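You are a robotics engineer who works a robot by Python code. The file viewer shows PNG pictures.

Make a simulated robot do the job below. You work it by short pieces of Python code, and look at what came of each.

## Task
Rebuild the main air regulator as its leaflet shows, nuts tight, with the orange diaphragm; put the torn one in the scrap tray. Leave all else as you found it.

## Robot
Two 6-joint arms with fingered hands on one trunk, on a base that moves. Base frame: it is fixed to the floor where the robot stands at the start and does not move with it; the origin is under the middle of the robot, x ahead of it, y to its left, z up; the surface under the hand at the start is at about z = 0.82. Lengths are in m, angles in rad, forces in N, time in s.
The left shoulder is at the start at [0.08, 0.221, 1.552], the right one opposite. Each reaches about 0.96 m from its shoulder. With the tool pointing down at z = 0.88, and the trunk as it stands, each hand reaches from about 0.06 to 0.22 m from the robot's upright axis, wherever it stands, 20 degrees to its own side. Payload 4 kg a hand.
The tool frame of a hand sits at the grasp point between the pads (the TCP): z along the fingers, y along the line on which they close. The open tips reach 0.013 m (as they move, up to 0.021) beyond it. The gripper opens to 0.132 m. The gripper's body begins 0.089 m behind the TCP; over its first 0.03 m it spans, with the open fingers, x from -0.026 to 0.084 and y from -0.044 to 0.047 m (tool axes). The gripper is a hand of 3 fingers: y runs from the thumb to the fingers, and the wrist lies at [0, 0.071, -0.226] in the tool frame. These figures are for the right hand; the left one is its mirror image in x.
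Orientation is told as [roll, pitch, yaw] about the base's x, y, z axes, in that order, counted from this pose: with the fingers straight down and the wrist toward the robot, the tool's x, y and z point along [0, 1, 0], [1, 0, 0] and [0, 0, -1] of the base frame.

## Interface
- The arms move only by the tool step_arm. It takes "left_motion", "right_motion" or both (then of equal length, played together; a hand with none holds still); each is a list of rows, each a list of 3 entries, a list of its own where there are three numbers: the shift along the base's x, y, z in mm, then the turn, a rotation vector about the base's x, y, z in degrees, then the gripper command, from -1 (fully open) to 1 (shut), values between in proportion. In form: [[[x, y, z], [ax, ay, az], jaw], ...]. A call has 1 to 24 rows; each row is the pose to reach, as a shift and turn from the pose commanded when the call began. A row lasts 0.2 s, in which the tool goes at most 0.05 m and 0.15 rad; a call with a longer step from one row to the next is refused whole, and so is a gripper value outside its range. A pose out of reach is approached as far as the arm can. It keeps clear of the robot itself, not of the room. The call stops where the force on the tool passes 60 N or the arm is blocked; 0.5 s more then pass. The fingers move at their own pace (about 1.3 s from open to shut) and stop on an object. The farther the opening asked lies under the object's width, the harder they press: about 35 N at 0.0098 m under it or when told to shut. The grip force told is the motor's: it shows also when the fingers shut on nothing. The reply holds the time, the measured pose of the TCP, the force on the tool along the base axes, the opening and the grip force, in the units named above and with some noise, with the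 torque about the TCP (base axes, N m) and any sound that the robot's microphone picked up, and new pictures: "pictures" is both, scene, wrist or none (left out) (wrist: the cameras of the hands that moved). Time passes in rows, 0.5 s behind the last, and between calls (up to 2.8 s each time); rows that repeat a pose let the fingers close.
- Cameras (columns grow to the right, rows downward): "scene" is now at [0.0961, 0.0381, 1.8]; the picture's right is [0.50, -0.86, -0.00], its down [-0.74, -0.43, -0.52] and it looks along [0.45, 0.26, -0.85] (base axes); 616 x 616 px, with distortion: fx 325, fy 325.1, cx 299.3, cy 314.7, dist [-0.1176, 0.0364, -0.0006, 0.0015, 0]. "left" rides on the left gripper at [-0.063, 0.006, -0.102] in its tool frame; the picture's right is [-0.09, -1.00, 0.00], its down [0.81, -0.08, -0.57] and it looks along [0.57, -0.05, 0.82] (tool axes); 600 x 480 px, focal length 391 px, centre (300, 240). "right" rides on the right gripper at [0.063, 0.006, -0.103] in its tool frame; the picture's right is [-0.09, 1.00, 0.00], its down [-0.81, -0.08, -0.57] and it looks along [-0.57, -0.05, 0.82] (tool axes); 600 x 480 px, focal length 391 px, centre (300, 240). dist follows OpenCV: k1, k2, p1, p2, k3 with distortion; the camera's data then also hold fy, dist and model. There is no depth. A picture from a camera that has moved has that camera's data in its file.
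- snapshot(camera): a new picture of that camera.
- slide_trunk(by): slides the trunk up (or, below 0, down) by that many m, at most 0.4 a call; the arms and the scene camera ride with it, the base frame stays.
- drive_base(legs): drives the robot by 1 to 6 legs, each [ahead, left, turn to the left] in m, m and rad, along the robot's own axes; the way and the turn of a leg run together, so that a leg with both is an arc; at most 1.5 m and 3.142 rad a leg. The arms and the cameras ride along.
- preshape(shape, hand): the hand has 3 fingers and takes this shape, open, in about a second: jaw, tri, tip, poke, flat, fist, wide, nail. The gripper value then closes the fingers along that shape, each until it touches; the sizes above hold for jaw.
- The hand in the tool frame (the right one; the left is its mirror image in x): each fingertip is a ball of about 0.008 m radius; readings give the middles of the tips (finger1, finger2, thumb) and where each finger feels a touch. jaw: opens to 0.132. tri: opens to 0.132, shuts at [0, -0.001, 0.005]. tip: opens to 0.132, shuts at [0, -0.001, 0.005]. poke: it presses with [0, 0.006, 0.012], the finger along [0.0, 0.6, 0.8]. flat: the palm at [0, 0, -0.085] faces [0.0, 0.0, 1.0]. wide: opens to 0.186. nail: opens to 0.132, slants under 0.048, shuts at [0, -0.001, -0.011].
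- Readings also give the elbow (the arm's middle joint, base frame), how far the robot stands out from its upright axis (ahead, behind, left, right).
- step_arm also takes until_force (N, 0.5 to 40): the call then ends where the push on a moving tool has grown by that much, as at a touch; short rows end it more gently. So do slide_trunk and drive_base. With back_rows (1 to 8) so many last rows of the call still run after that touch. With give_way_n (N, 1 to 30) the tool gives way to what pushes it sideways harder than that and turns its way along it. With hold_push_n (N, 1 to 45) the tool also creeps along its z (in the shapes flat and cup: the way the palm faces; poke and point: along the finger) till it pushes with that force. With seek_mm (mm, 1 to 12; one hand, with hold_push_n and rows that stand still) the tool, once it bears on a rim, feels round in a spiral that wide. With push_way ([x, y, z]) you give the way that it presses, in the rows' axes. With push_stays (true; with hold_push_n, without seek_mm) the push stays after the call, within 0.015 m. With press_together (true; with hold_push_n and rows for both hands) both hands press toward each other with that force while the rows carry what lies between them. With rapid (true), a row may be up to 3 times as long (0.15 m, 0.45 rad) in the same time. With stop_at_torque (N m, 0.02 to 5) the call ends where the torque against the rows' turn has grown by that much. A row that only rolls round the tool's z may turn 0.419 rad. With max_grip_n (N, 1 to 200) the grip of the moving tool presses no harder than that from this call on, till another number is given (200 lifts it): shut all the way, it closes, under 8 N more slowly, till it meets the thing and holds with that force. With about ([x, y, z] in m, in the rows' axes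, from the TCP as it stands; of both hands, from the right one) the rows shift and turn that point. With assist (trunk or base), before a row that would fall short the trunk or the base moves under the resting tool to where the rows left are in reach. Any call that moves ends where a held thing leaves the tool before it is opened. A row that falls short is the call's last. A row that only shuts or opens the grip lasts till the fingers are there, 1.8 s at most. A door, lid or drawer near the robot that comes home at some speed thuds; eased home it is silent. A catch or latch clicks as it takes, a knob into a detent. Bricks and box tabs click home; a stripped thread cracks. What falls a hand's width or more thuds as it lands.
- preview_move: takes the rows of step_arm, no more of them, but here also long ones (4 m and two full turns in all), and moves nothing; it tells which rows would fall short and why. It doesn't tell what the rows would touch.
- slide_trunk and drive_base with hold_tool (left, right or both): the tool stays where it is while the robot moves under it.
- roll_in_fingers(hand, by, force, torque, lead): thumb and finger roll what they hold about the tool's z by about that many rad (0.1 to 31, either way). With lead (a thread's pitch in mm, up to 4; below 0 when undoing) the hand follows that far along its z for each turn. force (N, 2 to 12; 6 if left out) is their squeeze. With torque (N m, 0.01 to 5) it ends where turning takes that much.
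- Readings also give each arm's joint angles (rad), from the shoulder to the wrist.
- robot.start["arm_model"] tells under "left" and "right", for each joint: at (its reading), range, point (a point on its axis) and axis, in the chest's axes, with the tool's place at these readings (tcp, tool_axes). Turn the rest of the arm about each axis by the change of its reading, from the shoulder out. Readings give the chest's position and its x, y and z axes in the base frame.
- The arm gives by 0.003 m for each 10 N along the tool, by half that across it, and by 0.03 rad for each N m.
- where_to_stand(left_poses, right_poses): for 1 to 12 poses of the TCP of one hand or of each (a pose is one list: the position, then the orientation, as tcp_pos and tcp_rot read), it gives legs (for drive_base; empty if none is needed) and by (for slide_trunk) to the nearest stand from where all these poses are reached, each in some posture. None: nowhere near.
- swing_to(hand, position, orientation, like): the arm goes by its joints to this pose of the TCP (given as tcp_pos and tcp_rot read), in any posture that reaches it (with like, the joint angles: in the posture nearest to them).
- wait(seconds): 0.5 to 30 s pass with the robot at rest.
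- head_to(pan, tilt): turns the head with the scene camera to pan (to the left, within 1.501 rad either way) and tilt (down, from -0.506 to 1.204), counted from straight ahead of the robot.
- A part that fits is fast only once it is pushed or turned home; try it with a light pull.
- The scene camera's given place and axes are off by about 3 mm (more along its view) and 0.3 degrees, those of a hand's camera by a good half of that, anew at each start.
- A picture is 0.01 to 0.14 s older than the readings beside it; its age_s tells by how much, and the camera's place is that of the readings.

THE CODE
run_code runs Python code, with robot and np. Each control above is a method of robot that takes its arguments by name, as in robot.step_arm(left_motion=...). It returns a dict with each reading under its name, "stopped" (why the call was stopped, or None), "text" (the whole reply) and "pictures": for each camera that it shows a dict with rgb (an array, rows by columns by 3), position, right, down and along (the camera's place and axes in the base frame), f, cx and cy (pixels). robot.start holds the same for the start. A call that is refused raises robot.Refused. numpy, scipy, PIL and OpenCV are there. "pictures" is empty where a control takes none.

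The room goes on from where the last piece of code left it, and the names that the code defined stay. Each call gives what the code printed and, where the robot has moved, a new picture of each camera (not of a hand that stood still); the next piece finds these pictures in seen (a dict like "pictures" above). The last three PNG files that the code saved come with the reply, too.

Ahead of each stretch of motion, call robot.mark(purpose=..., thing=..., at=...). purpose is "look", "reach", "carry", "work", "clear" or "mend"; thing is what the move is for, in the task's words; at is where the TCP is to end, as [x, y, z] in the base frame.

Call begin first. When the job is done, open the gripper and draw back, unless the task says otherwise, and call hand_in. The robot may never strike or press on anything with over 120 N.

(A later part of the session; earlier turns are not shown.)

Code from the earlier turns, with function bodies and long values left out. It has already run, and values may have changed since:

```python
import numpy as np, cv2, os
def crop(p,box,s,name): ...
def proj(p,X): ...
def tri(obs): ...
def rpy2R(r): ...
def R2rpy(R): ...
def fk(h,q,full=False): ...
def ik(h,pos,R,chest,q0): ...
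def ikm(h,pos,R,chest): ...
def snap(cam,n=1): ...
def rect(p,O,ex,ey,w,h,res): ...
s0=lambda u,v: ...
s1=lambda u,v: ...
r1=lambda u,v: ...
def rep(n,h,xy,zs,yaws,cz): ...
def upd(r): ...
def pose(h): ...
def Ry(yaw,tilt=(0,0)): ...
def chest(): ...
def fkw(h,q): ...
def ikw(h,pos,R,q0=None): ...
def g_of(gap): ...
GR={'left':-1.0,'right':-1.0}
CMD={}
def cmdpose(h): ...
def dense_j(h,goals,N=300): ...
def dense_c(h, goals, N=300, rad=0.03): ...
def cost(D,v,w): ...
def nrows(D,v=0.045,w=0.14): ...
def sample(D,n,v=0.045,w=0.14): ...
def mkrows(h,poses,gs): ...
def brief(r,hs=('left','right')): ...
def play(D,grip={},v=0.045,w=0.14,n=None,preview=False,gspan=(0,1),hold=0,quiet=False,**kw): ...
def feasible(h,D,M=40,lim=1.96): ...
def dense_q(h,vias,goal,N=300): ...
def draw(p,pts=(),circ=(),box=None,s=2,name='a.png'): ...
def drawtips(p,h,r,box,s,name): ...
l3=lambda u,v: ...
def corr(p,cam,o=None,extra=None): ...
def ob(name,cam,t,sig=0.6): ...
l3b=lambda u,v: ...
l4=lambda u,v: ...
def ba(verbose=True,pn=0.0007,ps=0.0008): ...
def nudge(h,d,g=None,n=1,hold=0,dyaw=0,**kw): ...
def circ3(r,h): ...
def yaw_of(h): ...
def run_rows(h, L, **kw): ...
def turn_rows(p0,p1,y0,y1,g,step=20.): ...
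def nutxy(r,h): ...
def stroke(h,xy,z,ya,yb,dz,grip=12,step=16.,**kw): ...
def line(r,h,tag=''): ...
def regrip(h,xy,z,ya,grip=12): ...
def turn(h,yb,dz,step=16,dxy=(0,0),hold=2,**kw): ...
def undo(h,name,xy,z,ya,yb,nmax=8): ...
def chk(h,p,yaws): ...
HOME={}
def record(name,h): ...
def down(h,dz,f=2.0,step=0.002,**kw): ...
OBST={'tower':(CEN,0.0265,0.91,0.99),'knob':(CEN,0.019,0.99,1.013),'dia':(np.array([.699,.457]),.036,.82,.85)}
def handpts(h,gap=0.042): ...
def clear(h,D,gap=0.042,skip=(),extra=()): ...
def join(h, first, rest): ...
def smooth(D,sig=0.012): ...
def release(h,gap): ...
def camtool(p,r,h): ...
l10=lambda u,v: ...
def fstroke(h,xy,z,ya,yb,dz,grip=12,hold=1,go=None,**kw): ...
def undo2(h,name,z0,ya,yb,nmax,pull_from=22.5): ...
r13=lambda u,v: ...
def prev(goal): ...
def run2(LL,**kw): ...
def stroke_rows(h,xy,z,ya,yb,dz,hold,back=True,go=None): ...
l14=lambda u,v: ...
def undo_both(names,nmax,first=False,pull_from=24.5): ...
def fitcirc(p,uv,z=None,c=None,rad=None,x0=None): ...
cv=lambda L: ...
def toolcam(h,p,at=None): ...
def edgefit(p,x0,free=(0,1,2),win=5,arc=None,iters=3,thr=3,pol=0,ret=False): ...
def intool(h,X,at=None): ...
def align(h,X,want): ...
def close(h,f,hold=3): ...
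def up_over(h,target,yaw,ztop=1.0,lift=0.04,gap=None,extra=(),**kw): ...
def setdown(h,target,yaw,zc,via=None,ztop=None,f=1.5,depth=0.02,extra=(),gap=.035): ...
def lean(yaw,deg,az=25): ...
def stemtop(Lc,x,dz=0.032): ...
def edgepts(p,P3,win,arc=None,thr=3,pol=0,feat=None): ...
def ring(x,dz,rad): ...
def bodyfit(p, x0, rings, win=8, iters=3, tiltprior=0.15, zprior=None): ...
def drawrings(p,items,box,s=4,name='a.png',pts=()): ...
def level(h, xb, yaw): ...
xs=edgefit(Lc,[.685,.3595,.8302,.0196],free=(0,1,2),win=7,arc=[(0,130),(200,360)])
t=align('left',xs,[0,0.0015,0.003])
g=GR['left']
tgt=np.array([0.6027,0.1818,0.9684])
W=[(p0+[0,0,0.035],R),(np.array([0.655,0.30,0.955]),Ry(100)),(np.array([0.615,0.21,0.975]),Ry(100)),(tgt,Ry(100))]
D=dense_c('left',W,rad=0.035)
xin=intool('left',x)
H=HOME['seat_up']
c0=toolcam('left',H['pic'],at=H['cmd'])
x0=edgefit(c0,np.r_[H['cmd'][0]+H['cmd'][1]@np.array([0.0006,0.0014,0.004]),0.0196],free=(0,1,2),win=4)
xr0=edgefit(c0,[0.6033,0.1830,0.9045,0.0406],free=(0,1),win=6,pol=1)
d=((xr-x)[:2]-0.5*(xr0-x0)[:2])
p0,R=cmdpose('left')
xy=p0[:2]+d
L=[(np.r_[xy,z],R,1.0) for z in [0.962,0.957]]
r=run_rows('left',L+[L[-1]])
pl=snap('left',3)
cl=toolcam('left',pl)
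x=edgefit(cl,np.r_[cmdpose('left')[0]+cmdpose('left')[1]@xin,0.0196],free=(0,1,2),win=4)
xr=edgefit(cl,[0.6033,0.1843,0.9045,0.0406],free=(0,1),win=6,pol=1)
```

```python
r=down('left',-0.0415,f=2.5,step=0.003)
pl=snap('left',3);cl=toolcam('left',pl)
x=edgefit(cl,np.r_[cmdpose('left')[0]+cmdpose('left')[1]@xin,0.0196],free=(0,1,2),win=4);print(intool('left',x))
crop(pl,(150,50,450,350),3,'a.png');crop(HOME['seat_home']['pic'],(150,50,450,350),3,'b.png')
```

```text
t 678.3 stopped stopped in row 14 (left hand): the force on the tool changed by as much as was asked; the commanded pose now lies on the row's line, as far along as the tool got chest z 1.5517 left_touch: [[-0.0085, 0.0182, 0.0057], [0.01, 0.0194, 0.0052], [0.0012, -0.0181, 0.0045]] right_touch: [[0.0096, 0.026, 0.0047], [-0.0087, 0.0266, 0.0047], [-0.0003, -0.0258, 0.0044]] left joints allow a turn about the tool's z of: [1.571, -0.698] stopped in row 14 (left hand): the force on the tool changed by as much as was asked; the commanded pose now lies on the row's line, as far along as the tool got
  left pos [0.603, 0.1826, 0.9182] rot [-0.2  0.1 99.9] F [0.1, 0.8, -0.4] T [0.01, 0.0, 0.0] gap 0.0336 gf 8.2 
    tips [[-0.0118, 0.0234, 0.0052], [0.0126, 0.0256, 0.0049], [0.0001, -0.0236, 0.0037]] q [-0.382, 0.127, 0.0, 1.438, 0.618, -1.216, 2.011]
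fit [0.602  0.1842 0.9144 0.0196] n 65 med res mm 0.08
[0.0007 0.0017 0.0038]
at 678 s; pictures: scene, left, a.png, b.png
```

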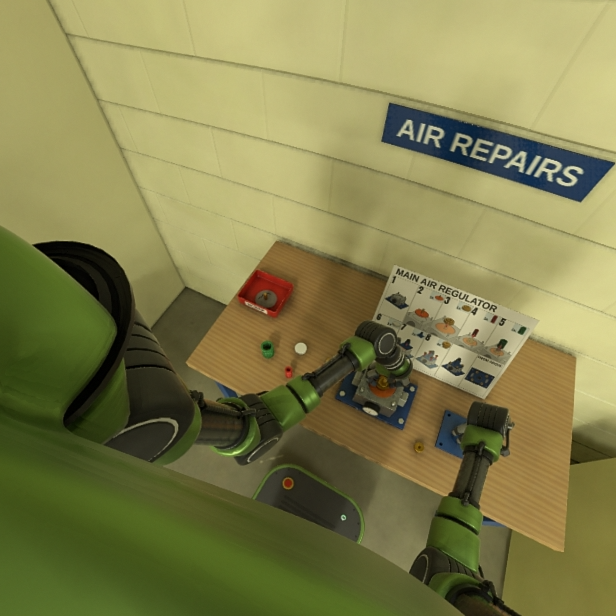

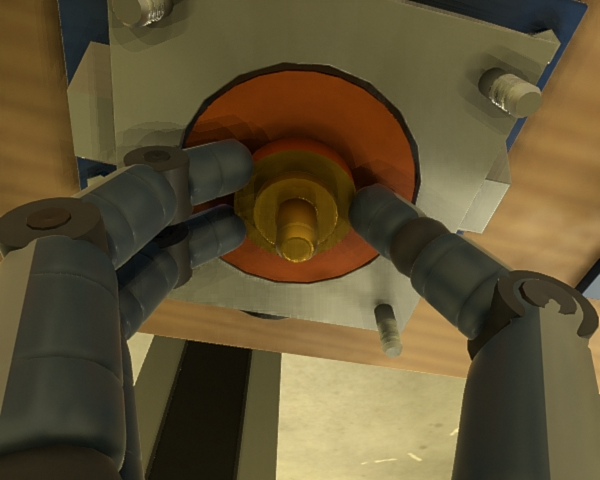

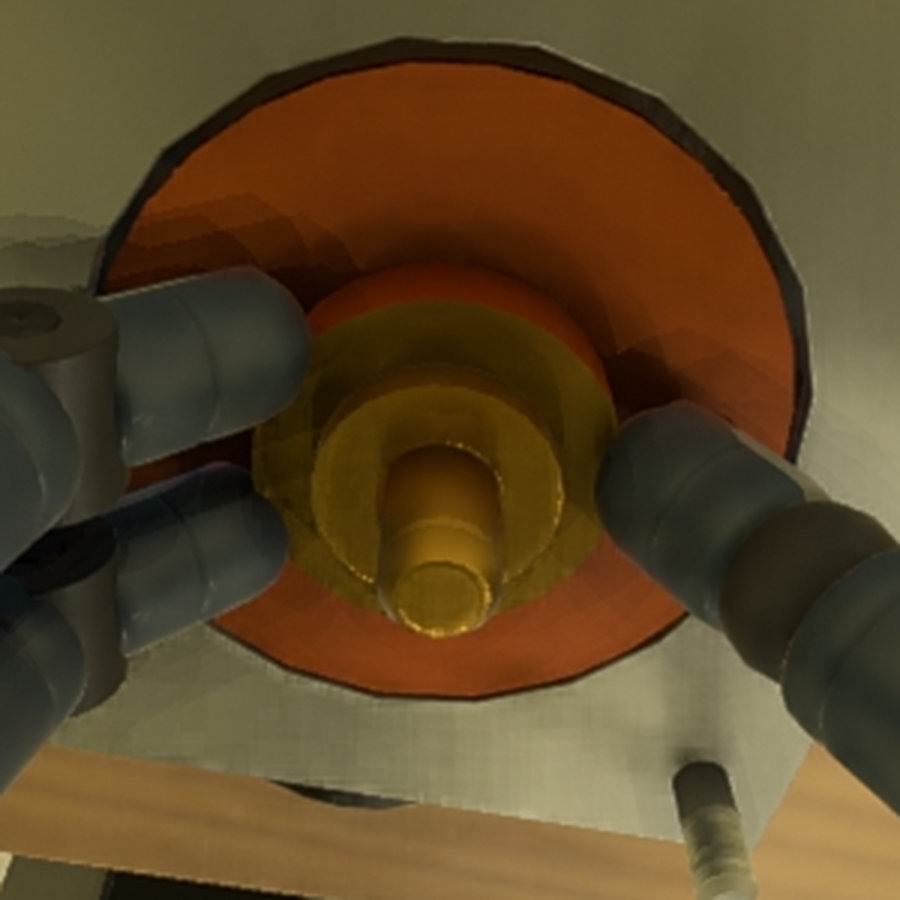

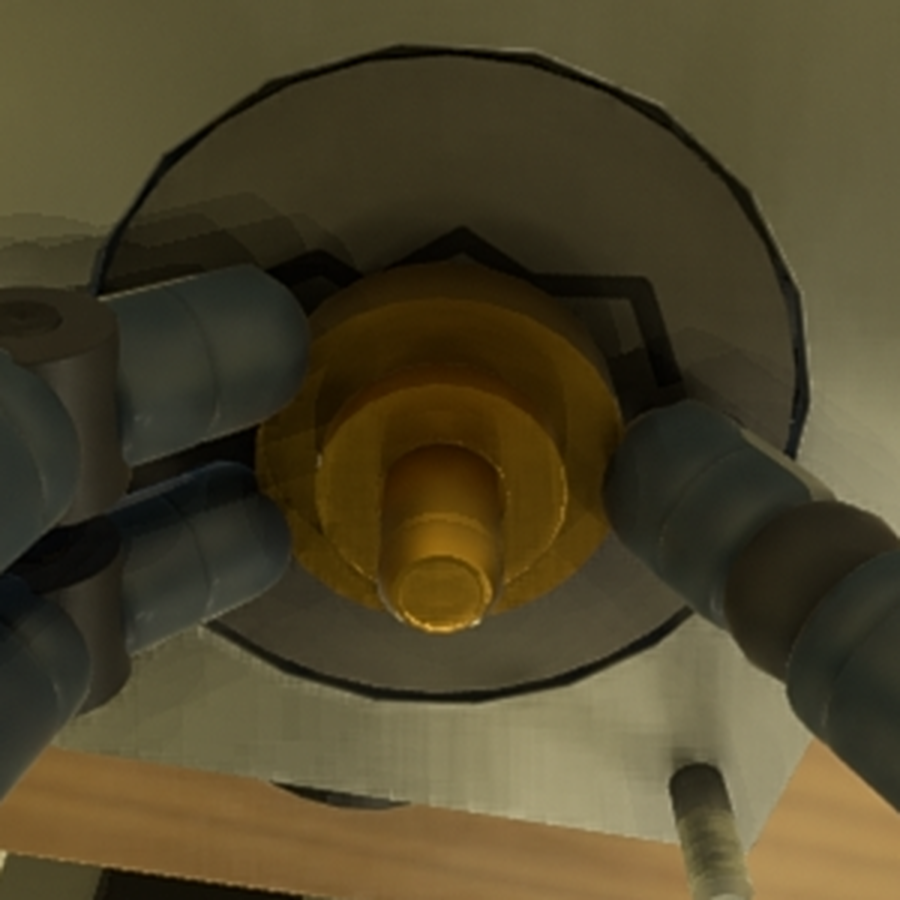

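```python
record('seat_back','left')
p0,R=cmdpose('left')
robot.mark(purpose='clear',thing='spring seat',at=[float(p0[0]),float(p0[1]),0.96])
CMD['left']=(p0,Ry(100)) if False else (p0,R)
release('left',0.044)
robot.mark(purpose='reach',thing='red inner spring',at=[0.5203,0.4495,0.8545])
OBST['stack']=(np.array([0.6028,0.1826]),0.007,0.905,0.938)
p0,R=cmdpose('left')
W=[(p0+[0,0,0.055],Ry(100)),(np.array([0.535,0.40,0.93]),Ry(100)),(np.array([0.5203,0.4495,0.886]),Ry(100))]
D=dense_c('left',W,rad=0.03);clear('left',D,gap=0.04)
r=play({'left':D},v=0.04,grip={'left':g_of(0.033)},gspan=(0.3,0.9),hold=1)
pl=snap('left',3);cl=toolcam('left',pl)
draw(cl,circ=[([0.5203,0.4515,0.864],0.011),([0.5203,0.4515,0.864],0.0065),([0.5203,0.4515,0.82],0.011)],box=(200,60,400,260),s=4.5,name='a.png')
```

```text
clearance {'body': (-0.009, 0.0), 'nBL': (0.027, 0.0), 'nBR': (0.029, 0.0), 'nFR': (0.038, 0.0), 'nFL': (0.018, 0.0), 'red': (0.015, 0.99), 'stack': (0.012, 0.0)}
t 682.2 stopped None chest z 1.552 right_touch: [[0.0085, 0.0258, 0.0048], [-0.0091, 0.0265, 0.005], [0.0001, -0.0255, 0.0042]] left joints allow a turn about the tool's z of: [0.698, -1.396]
  left pos [0.5196, 0.4497, 0.8857] rot [-0.2  0.2 99.9] F [0.8, -0.3, -0.2] T [0.0, -0.01, 0.01] gap 0.034 gf 0.0 
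    tips [[-0.0117, 0.0252, 0.0057], [0.0116, 0.0241, 0.0059], [-0.0005, -0.0259, 0.0042]] q [0.333, -0.12, 0.0, 1.62, 0.691, -1.614, 1.401]
at 682 s; pictures: scene, left, a.png
```

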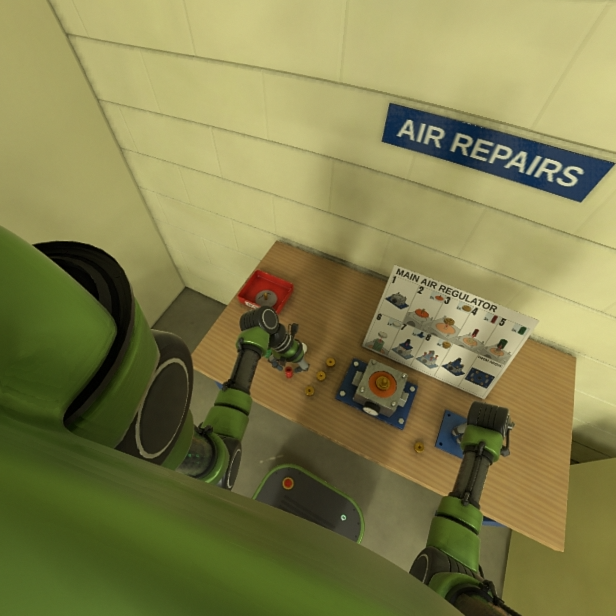

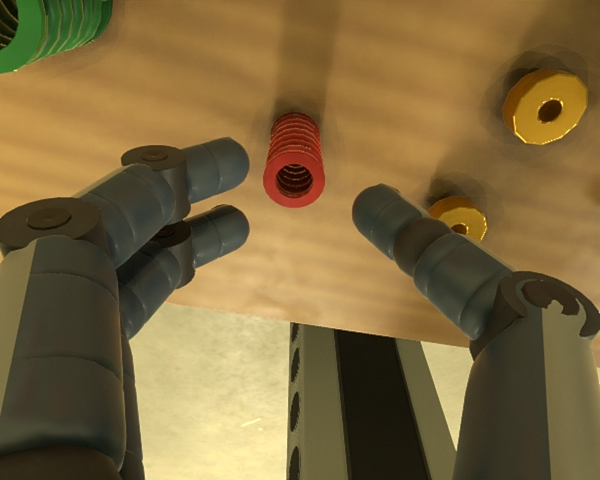

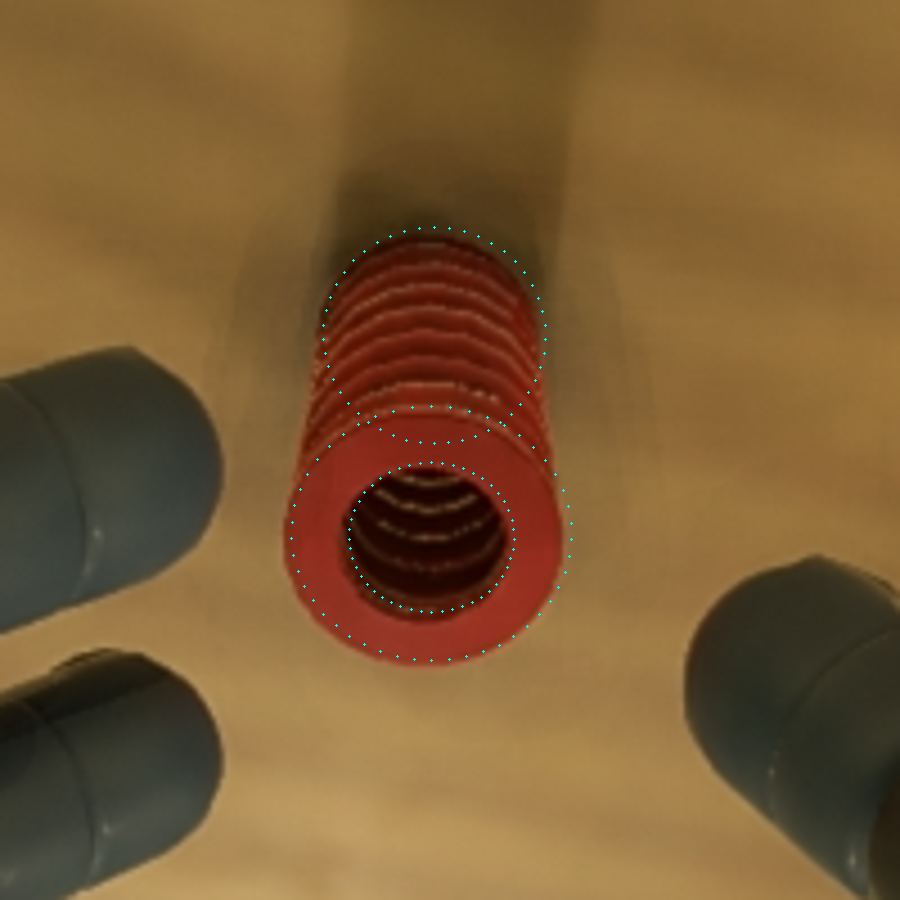

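```python
RRED=[(0,0.011,[(0,25),(155,360)],0),(0,0.0065,None,1),(-0.044,0.011,[(25,155)],0)]
xb=bodyfit(cl,[0.5203,0.452,0.864,0,0],RRED,win=4,tiltprior=0.02,zprior=(0.864,0.0005))
t=align('left',xb,[0,0.0028,-0.0095]);print(t)
p0,R=cmdpose('left');g=GR['left']
L=[(np.r_[t[:2],z],R,g) for z in [0.878,0.866,0.858,t[2]]]
r=run_rows('left',L+[L[-1]]);line(r,'left')
r=close('left',7)
pl=snap('left',3);cl=toolcam('left',pl)
xb=bodyfit(cl,xb,RRED,win=5);print(intool('left',xb))
drawrings(cl,[(xb,RRED)],(200,100,400,300),s=4.5,name='a.png')
```

```text
body [0.5199 0.4521 0.8647] tilt deg [0.3 0. ] n [79, 116, 35] med 0.1
[0.5204 0.4493 0.8552]
 t683.4  pos [0.519, 0.449, 0.8558] err [-1.4 -0.3  0.6] rot [-0.2  0.1 99.9] Fm None T [0.01, -0.02, 0.04] gf 0.0 nut [0.5202 0.45  ] c [-1.3  0.8] rad 26.7
grip t685.1  pos [0.5189, 0.449, 0.8559] err [-1.5 -0.3  0.7] rot [-0.2  0.1 99.9] Fm [-0.09, -0.05, 0.2] T [0.0, 0.01, 0.02] gf 5.2 nut [0.5186 0.4519] c [-0.2  2.9] rad 17.5
   touch [[-0.008, 0.0084, 0.0046], [0.008, 0.0093, 0.0052], [0.0004, -0.0086, 0.0042]] gap 0.0147
body [0.5195 0.4521 0.8642] tilt deg [1.3 2.1] n [80, 117, 34] med 0.15
[ 0.0004  0.0029 -0.009 ]
at 685 s; pictures: scene, left, a.png
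```

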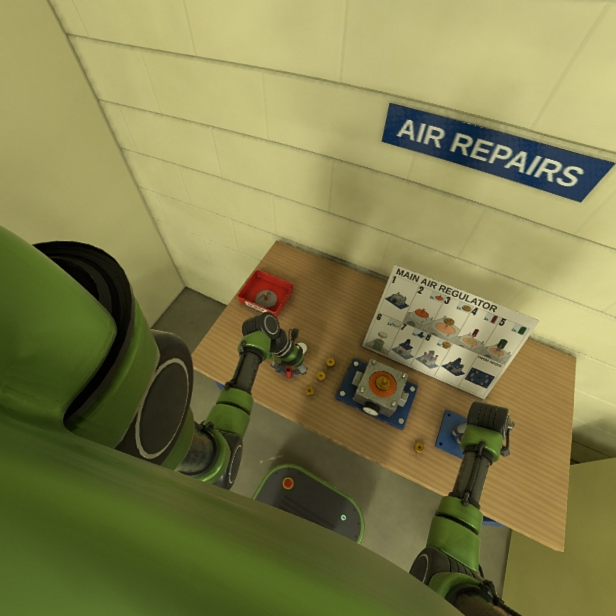

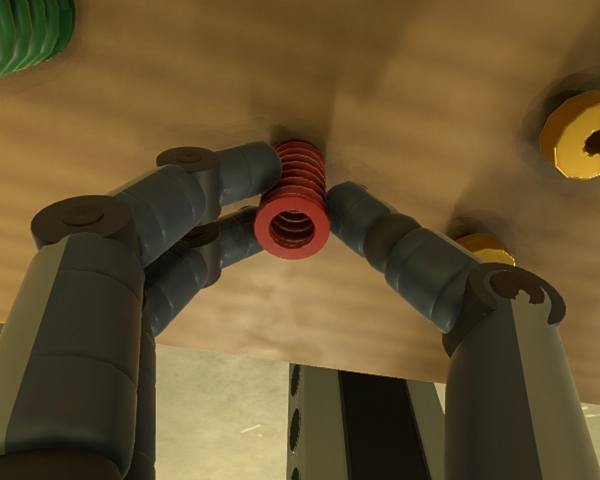

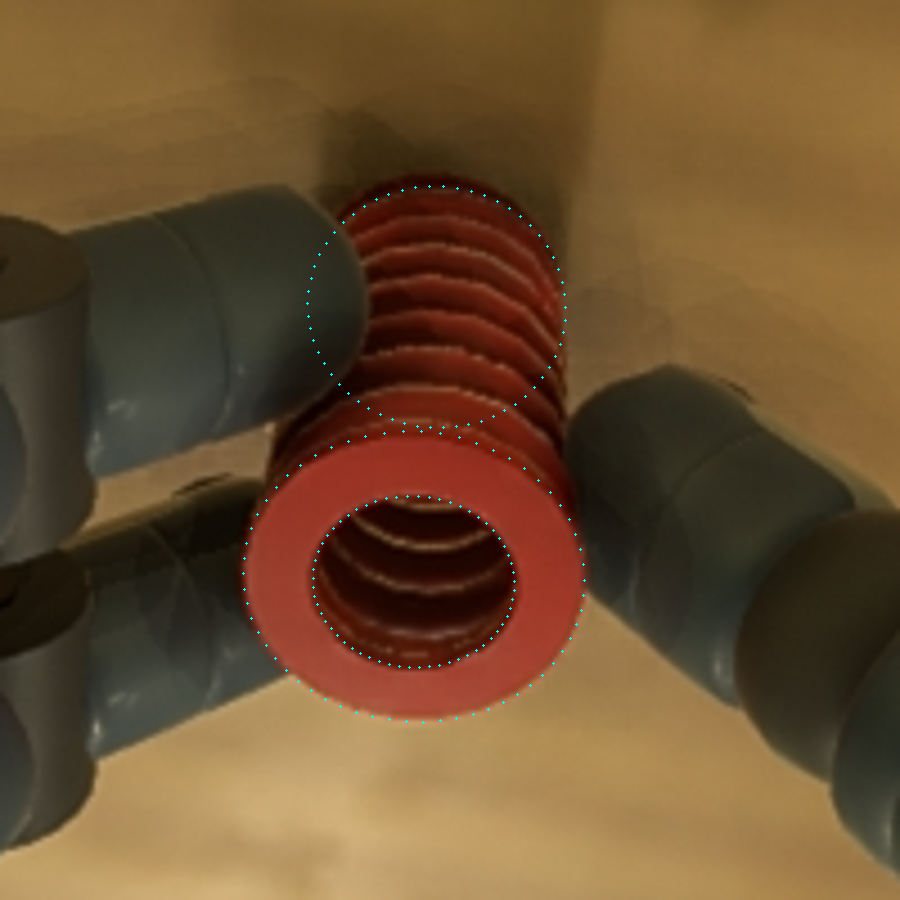

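```python
RRED=[(0,0.011,[(0,25),(155,360)],0),(0,0.0066,None,1),(-0.0445,0.011,[(10,110)],0)]
xb0=xb.copy();xb0[3]=0
xb=bodyfit(cl,xb0,RRED,win=2,iters=3)
drawrings(cl,[(xb,RRED)],(200,100,400,300),s=4.5,name='b.png')
Rl,cin=level('left',xb,100);print(np.degrees(R2rpy(Rl)),cin)
robot.mark(purpose='carry',thing='red inner spring',at=[0.6032,0.1815,0.955])
OBST.pop('red',None)
p0,R=cmdpose('left')
AX=np.array([0.6025,0.1842])
tgt=np.r_[AX,0.996]-Rl@cin;print(tgt)
W=[(p0+[0,0,0.04],R),(np.array([0.56,0.32,0.985]),Rl),(np.array([0.595,0.21,0.995]),Rl),(tgt,Rl)]
D=dense_c('left',W,rad=0.035);clear('left',D,gap=0.016,extra=np.array([[0,0.002,0.026,0.011]]))
r=play({'left':D},v=0.035,hold=1)
pl=snap('left',3);cl=toolcam('left',pl)
xb=bodyfit(cl,np.r_[cmdpose('left')[0]+Rl@cin,0,0],RRED,win=3);print(intool('left',xb))
xr=edgefit(cl,[0.6028,0.1843,0.9045,0.0406],free=(0,1),win=6,pol=1)
drawrings(cl,[(xb,RRED),(xr[:3],[(0,0.0406),(0.0095,0.0196)])],(180,20,420,280),s=3.5,name='a.png')
```

```text
body [0.5195 0.4521 0.8642] tilt deg [0.1 1.4] n [80, 117, 32] med 0.09
[ -0.3831  -1.329  100.0044] [ 0.0004  0.0029 -0.0091]
[0.6034 0.1817 0.9869]
clearance {'table': (-0.002, 0.0), 'body': (0.038, 0.99), 'stack': (0.013, 0.99)}
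t 688.0 stopped None chest z 1.5515 left_touch: [[-0.0086, 0.0086, 0.0055], [0.0084, 0.01, 0.0054], [0.0002, -0.0078, 0.0044]] right_touch: [[0.0093, 0.0262, 0.0047], [-0.0087, 0.0271, 0.0052], [-0.0003, -0.0252, 0.0036]] left joints allow a turn about the tool's z of: [1.047, -0.698]
  left pos [0.6003, 0.1807, 0.9888] rot [ -0.5  -1.5 100.2] F [0.6, 0.2, -0.1] T [-0.01, -0.02, -0.03] gap 0.0142 gf 7.1 
    tips [[-0.0118, 0.0139, 0.0053], [0.0111, 0.0151, 0.0051], [0.0006, -0.0146, 0.0041]] q [-0.4, 0.131, 0.0, 1.644, 0.557, -1.389, 2.15]
body [0.6018 0.184  0.995 ] tilt deg [ 0.2 -0.4] n [79, 118, 23] med 0.11
[ 0.0011  0.0028 -0.008 ]
fit [0.6042 0.1839 0.9045 0.0406] n 66 med res mm 0.18
at 688 s; pictures: scene, left, b.png, a.png
```

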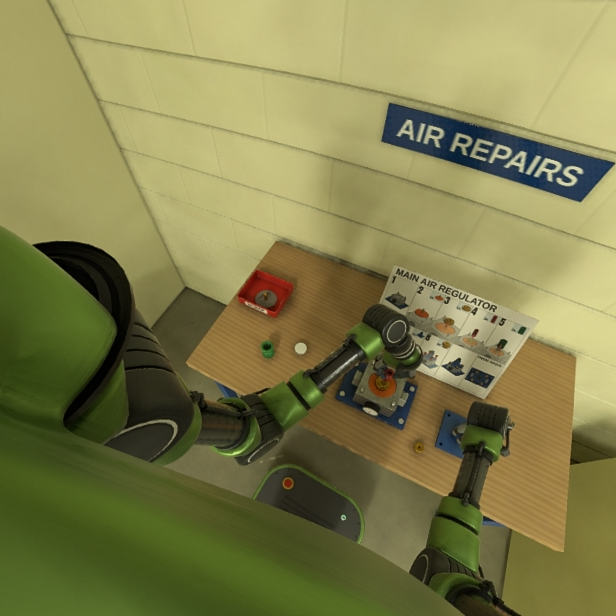

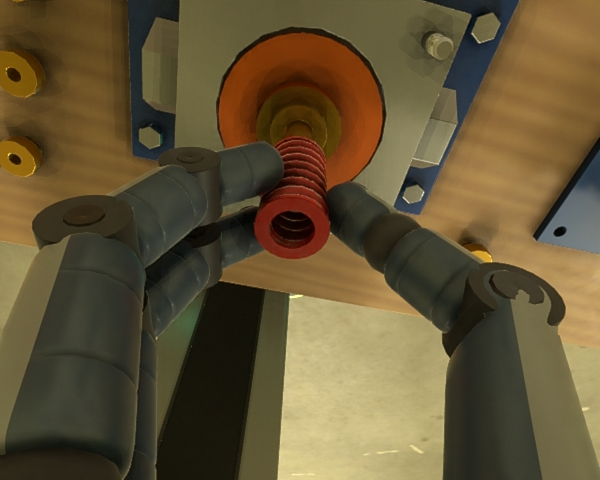

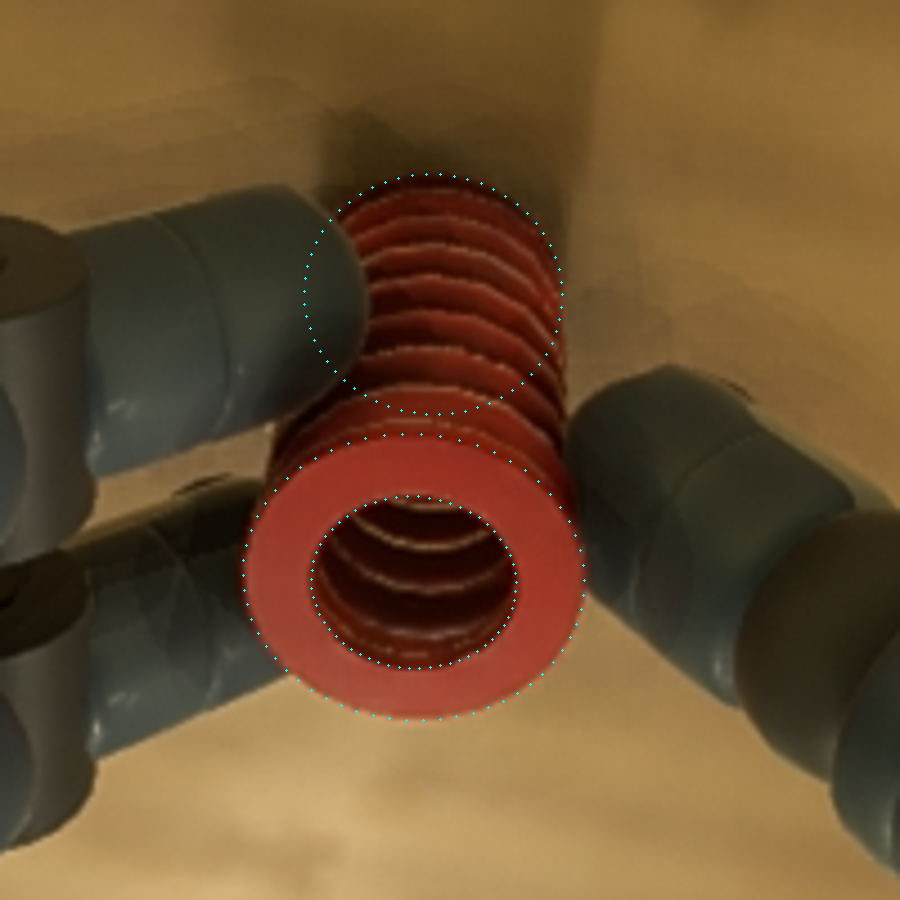

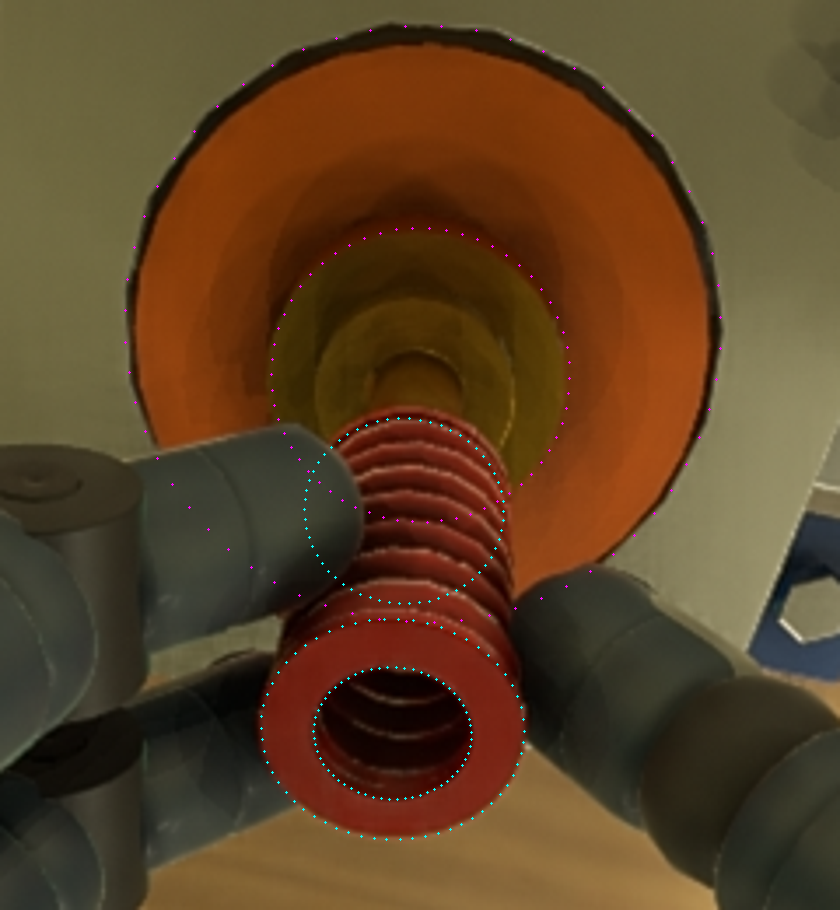

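```python
x1=xb.copy();x1[3]=-0.035;x1[4]=0.012
xb=bodyfit(cl,x1,RRED,win=1.5,iters=3);bot=xb[:3]-0.0445*ring(xb,0,1)[1];print('bottom',bot)
xh=edgefit(cl,[0.6035,0.1845,0.9195,0.0118],free=(0,1),win=3,arc=[(0,180)])
xs2=edgefit(cl,[0.6035,0.1845,0.9135,0.0196],free=(0,1),win=3,arc=[(0,60),(120,190),(320,360)])
drawrings(cl,[(xb,RRED),(xh[:3],[(0,0.0118)]),(xs2[:3],[(0,0.0196)])],(230,70,370,270),s=5,name='a.png')
H=HOME['red_up'];c0=toolcam('left',H['pic'],at=H['cmd'])
crop(H['pic'],(230,70,370,270),5,'b.png')
```

```text
body [0.6024 0.1841 0.9959] tilt deg [-1.7 -0. ] n [79, 119, 27] med 0.09
bottom [0.6037 0.1841 0.9514]
fit [0.6045 0.1855 0.9195 0.0118] n 34 med res mm 0.19
fit [0.6035 0.1843 0.9135 0.0196] n 41 med res mm 0.12
at 688 s; pictures: a.png, b.png
```

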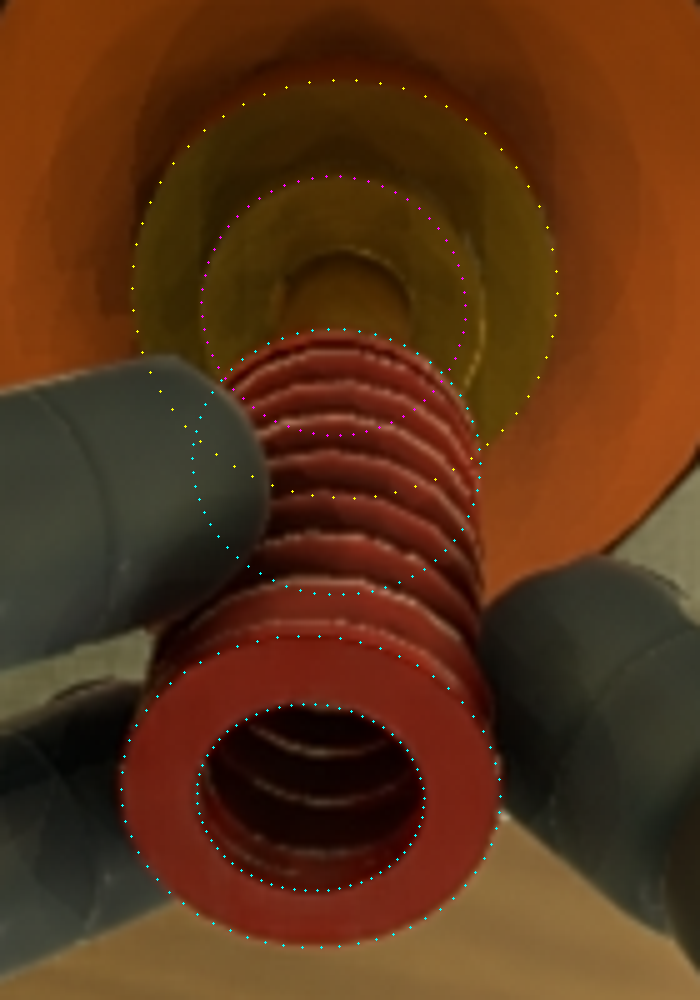

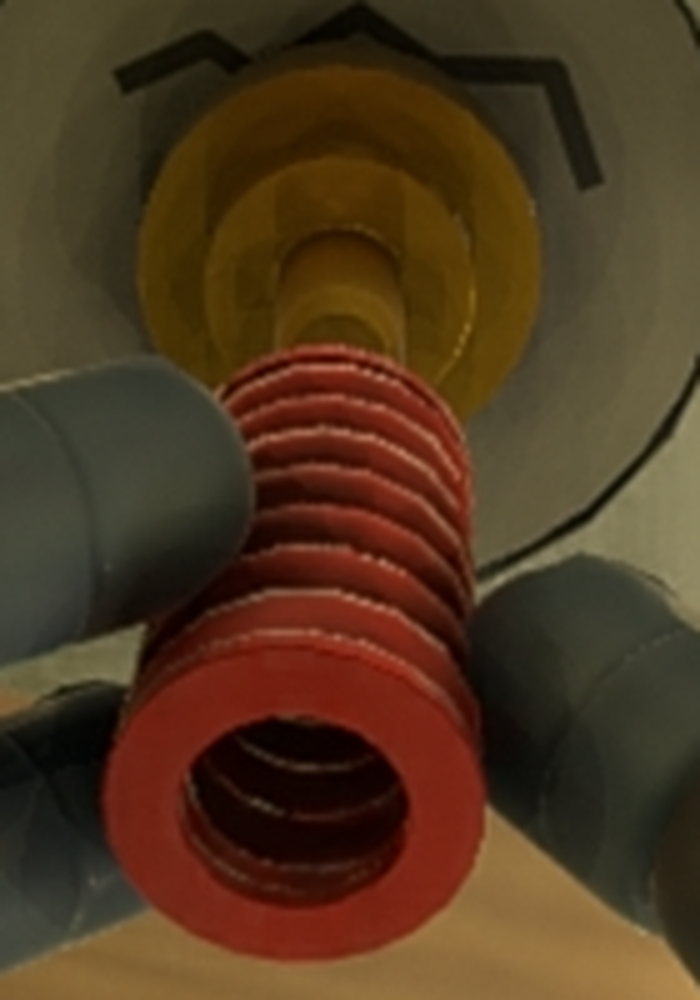

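```python
xb2=xb.copy();xb2[3]*=0.8;xb2[4]=0.004
Rl,cin=level('left',xb2,100);print(np.degrees(R2rpy(Rl)),cin)
AX=np.array([0.6035,0.1843])
top=lambda z:np.r_[AX,z]-Rl@cin
p0,R=cmdpose('left')
L=[(top(0.990),Rl,1.0),(top(0.985),Rl,1.0)]+[(top(z),Rl,1.0) for z in np.arange(0.9825,0.9595,-0.0025)]
r=run_rows('left',L,until_force=2.0);brief(r,['left'])
pl=snap('left',3);cl=toolcam('left',pl)
xb=bodyfit(cl,np.r_[cmdpose('left')[0]+Rl@cin,0,0],RRED,win=2);print(intool('left',xb))
xr=edgefit(cl,[0.6028,0.1843,0.9045,0.0406],free=(0,1,2),win=6,pol=1)
crop(pl,(180,60,420,300),3.5,'a.png');crop(HOME['red_home']['pic'],(180,60,420,300),3.5,'b.png')
```

```text
[ 0.941  -1.7947 99.9853] [ 0.0005  0.0028 -0.0089]
t 691.1 stopped stopped in row 12 (left hand): the force on the tool changed by as much as was asked; the commanded pose now lies on the row's line, as far along as the tool got chest z 1.5515 left_touch: [[-0.0082, 0.009, 0.0059], [0.0085, 0.0099, 0.0043], [-0.0003, -0.0078, 0.0041]] right_touch: [[0.0092, 0.0256, 0.0048], [-0.0096, 0.0267, 0.0052], [0.0005, -0.0245, 0.0034]] left joints allow a turn about the tool's z of: [1.222, -0.698] stopped in row 12 (left hand): the force on the tool changed by as much as was asked; the commanded pose now lies on the row's line, as far along as the tool got
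  left pos [0.6025, 0.1814, 0.955] rot [  0.9  -2.  100. ] F [-0.7, 0.5, 0.8] T [0.02, 0.03, 0.01] gap 0.0144 gf 7.0 
    tips [[-0.0118, 0.0139, 0.0053], [0.0111, 0.0151, 0.0051], [0.0006, -0.0146, 0.0041]] q [-0.394, 0.145, 0.0, 1.531, 0.571, -1.328, 2.105]
body [0.6018 0.1839 0.9645] tilt deg [-0.  -0.1] n [77, 118, 19] med 0.09
[ 0.0004  0.0029 -0.0094]
fit [0.602  0.1831 0.9055 0.0406] n 64 med res mm 0.16
at 691 s; pictures: scene, left, a.png, b.png
```

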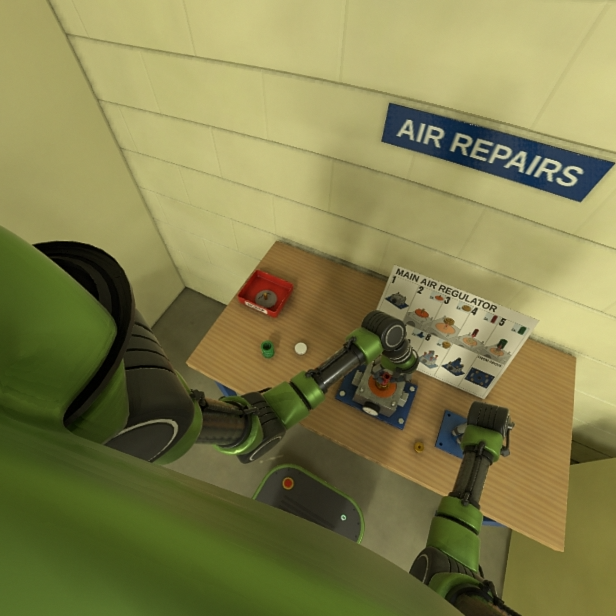

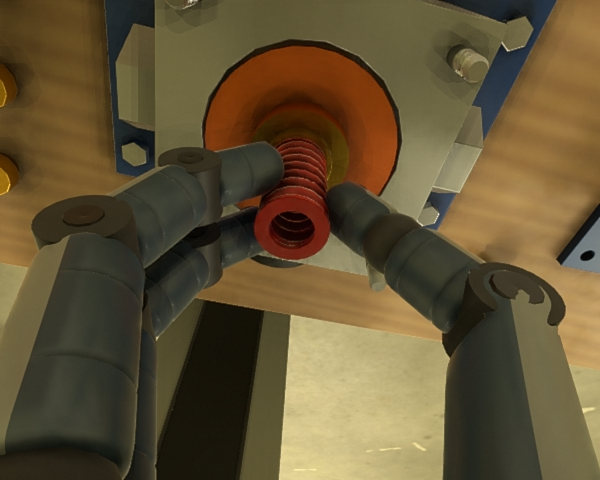

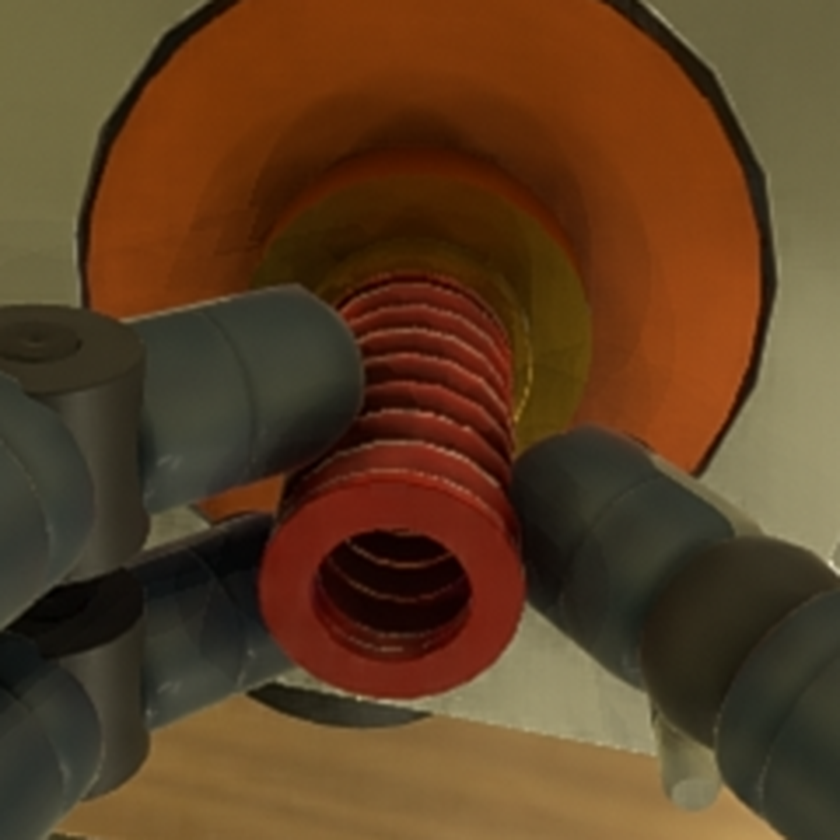

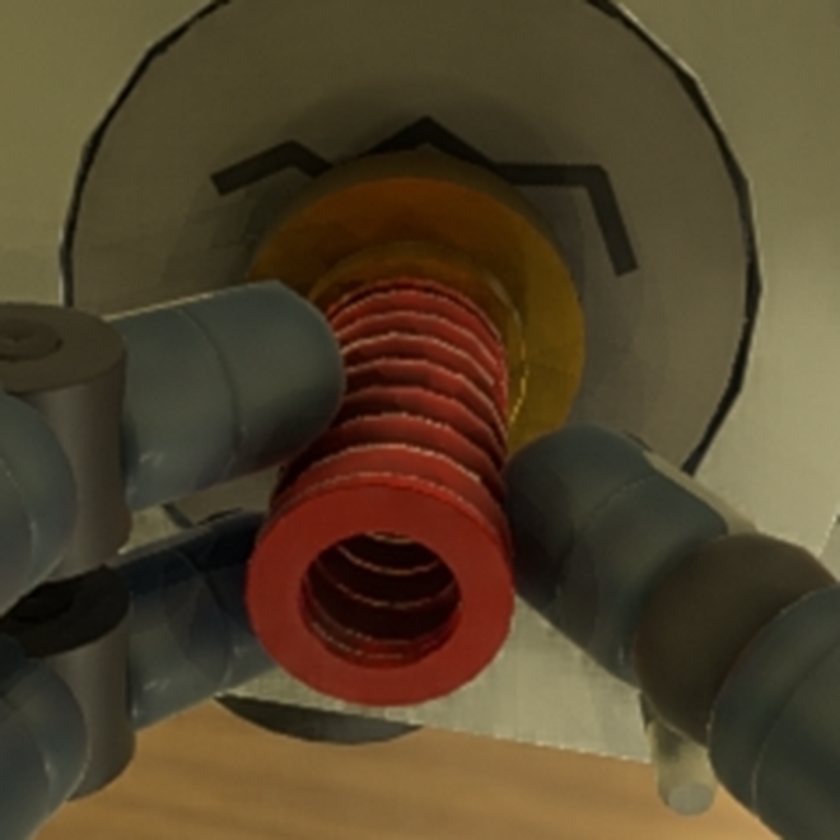

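```python
record('red_back','left')
p0,R=cmdpose('left')
robot.mark(purpose='clear',thing='red inner spring',at=[float(p0[0]),float(p0[1]),0.99])
release('left',0.032)
robot.mark(purpose='reach',thing='green outer spring',at=[0.5511,0.5497,0.8617])
OBST['stack']=(np.array([0.6028,0.1836]),0.011,0.905,0.965)
p0,R=cmdpose('left')
W=[(p0+[0,0,0.048],Ry(100)),(np.array([0.558,0.50,0.94]),Ry(100)),(np.array([0.5511,0.5497,0.892]),Ry(100))]
D=dense_c('left',W,rad=0.024);clear('left',D,gap=0.034)
r=play({'left':D},v=0.042,grip={'left':g_of(0.050)},gspan=(0.2,0.8),hold=1)
pl=snap('left',3);cl=toolcam('left',pl)
RGR=[(0,0.01975,[(0,25),(155,360)],0),(0,0.0139,None,1),(-0.049,0.01975,[(25,155)],0)]
xb=bodyfit(cl,[0.5525,0.552,0.869,0,0],RGR,win=7,tiltprior=0.02,zprior=(0.869,0.001))
drawrings(cl,[(xb,RGR)],(200,60,400,260),s=4.5,name='a.png')
```

```text
clearance {'body': (0.028, 0.0), 'nBL': (0.038, 0.0), 'nFL': (0.034, 0.0), 'green': (0.011, 0.99), 'stack': (0.006, 0.04)}
t 696.1 stopped None chest z 1.5512 right_touch: [[0.0093, 0.026, 0.0055], [-0.0087, 0.0272, 0.0052], [0.0001, -0.0248, 0.0031]] left joints allow a turn about the tool's z of: [0.524, -1.571]
  left pos [0.5508, 0.5502, 0.8891] rot [ 0.1  0.1 99.9] F [-0.9, -0.4, 0.4] T [0.0, -0.04, 0.0] gap 0.0498 gf 0.0 
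    tips [[-0.0117, 0.0332, 0.005], [0.012, 0.0328, 0.0053], [0.0003, -0.034, 0.0041]] q [0.541, 0.072, 0.0, 1.424, 0.656, -1.745, 1.241]
body [0.5518 0.5515 0.871 ] tilt deg [-0.1  0.1] n [79, 118, 41] med 0.12
at 696 s; pictures: scene, left, a.png
```

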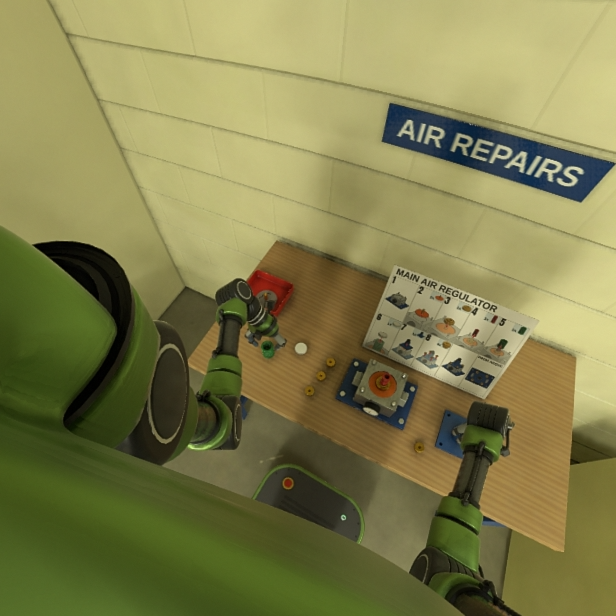

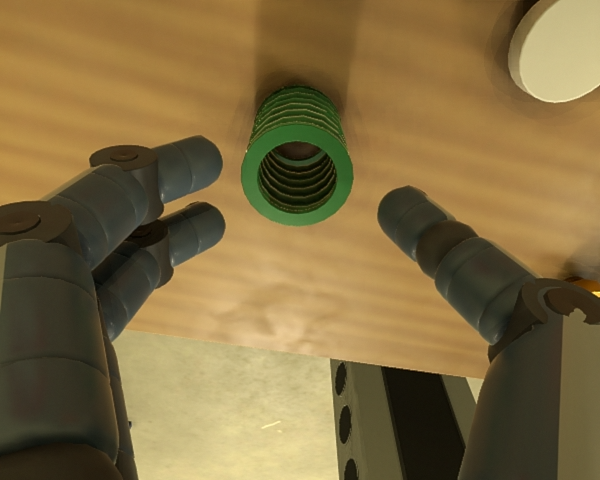

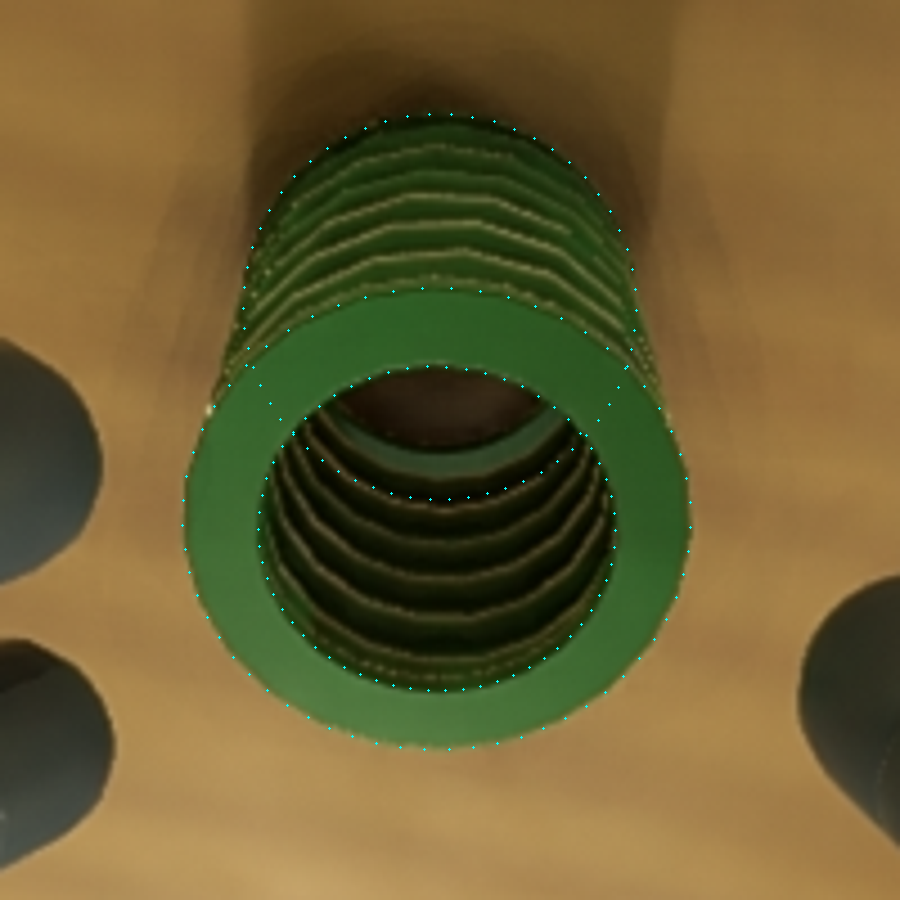

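```python
t=align('left',xb,[0,0.0018,-0.009]);print(t)
p0,R=cmdpose('left');g=GR['left']
L=[(np.r_[t[:2],z],R,g) for z in [0.884,0.873,0.865,t[2]]]
r=run_rows('left',L+[L[-1]]);line(r,'left')
r=close('left',10)
pl=snap('left',3);cl=toolcam('left',pl)
RGR=[(0,0.01975,[(0,25),(155,360)],0),(0,0.0139,None,1),(-0.049,0.01975,[(20,125)],0)]
xb=bodyfit(cl,xb,RGR,win=4);print(intool('left',xb))
drawrings(cl,[(xb,RGR)],(200,100,400,300),s=4.5,name='a.png')
```

```text
[0.5521 0.5497 0.862 ]
 t697.4  pos [0.5526, 0.5495, 0.8607] err [ 0.5 -0.2 -1.3] rot [ 0.1  0.1 99.9] Fm None T [0.03, -0.01, 0.02] gf 0.0 nut [0.5529 0.5501] c [-0.4  0.5] rad 34.6
grip t699.1  pos [0.5528, 0.5494, 0.8608] err [ 0.7 -0.3 -1.2] rot [ 0.1 -0.1 99.9] Fm [0.11, -0.2, 0.2] T [0.05, 0.01, 0.0] gf 7.4 nut [0.5509 0.5499] c [1.7 0.8] rad 25.9
   touch [[-0.0086, 0.017, 0.0052], [0.0106, 0.0191, 0.0053], [0.0004, -0.0184, 0.0039]] gap 0.0319
body [0.5499 0.5508 0.8707] tilt deg [-0.3  0.3] n [81, 119, 29] med 0.11
[ 0.0019  0.0015 -0.0087]
at 699 s; pictures: scene, left, a.png
```

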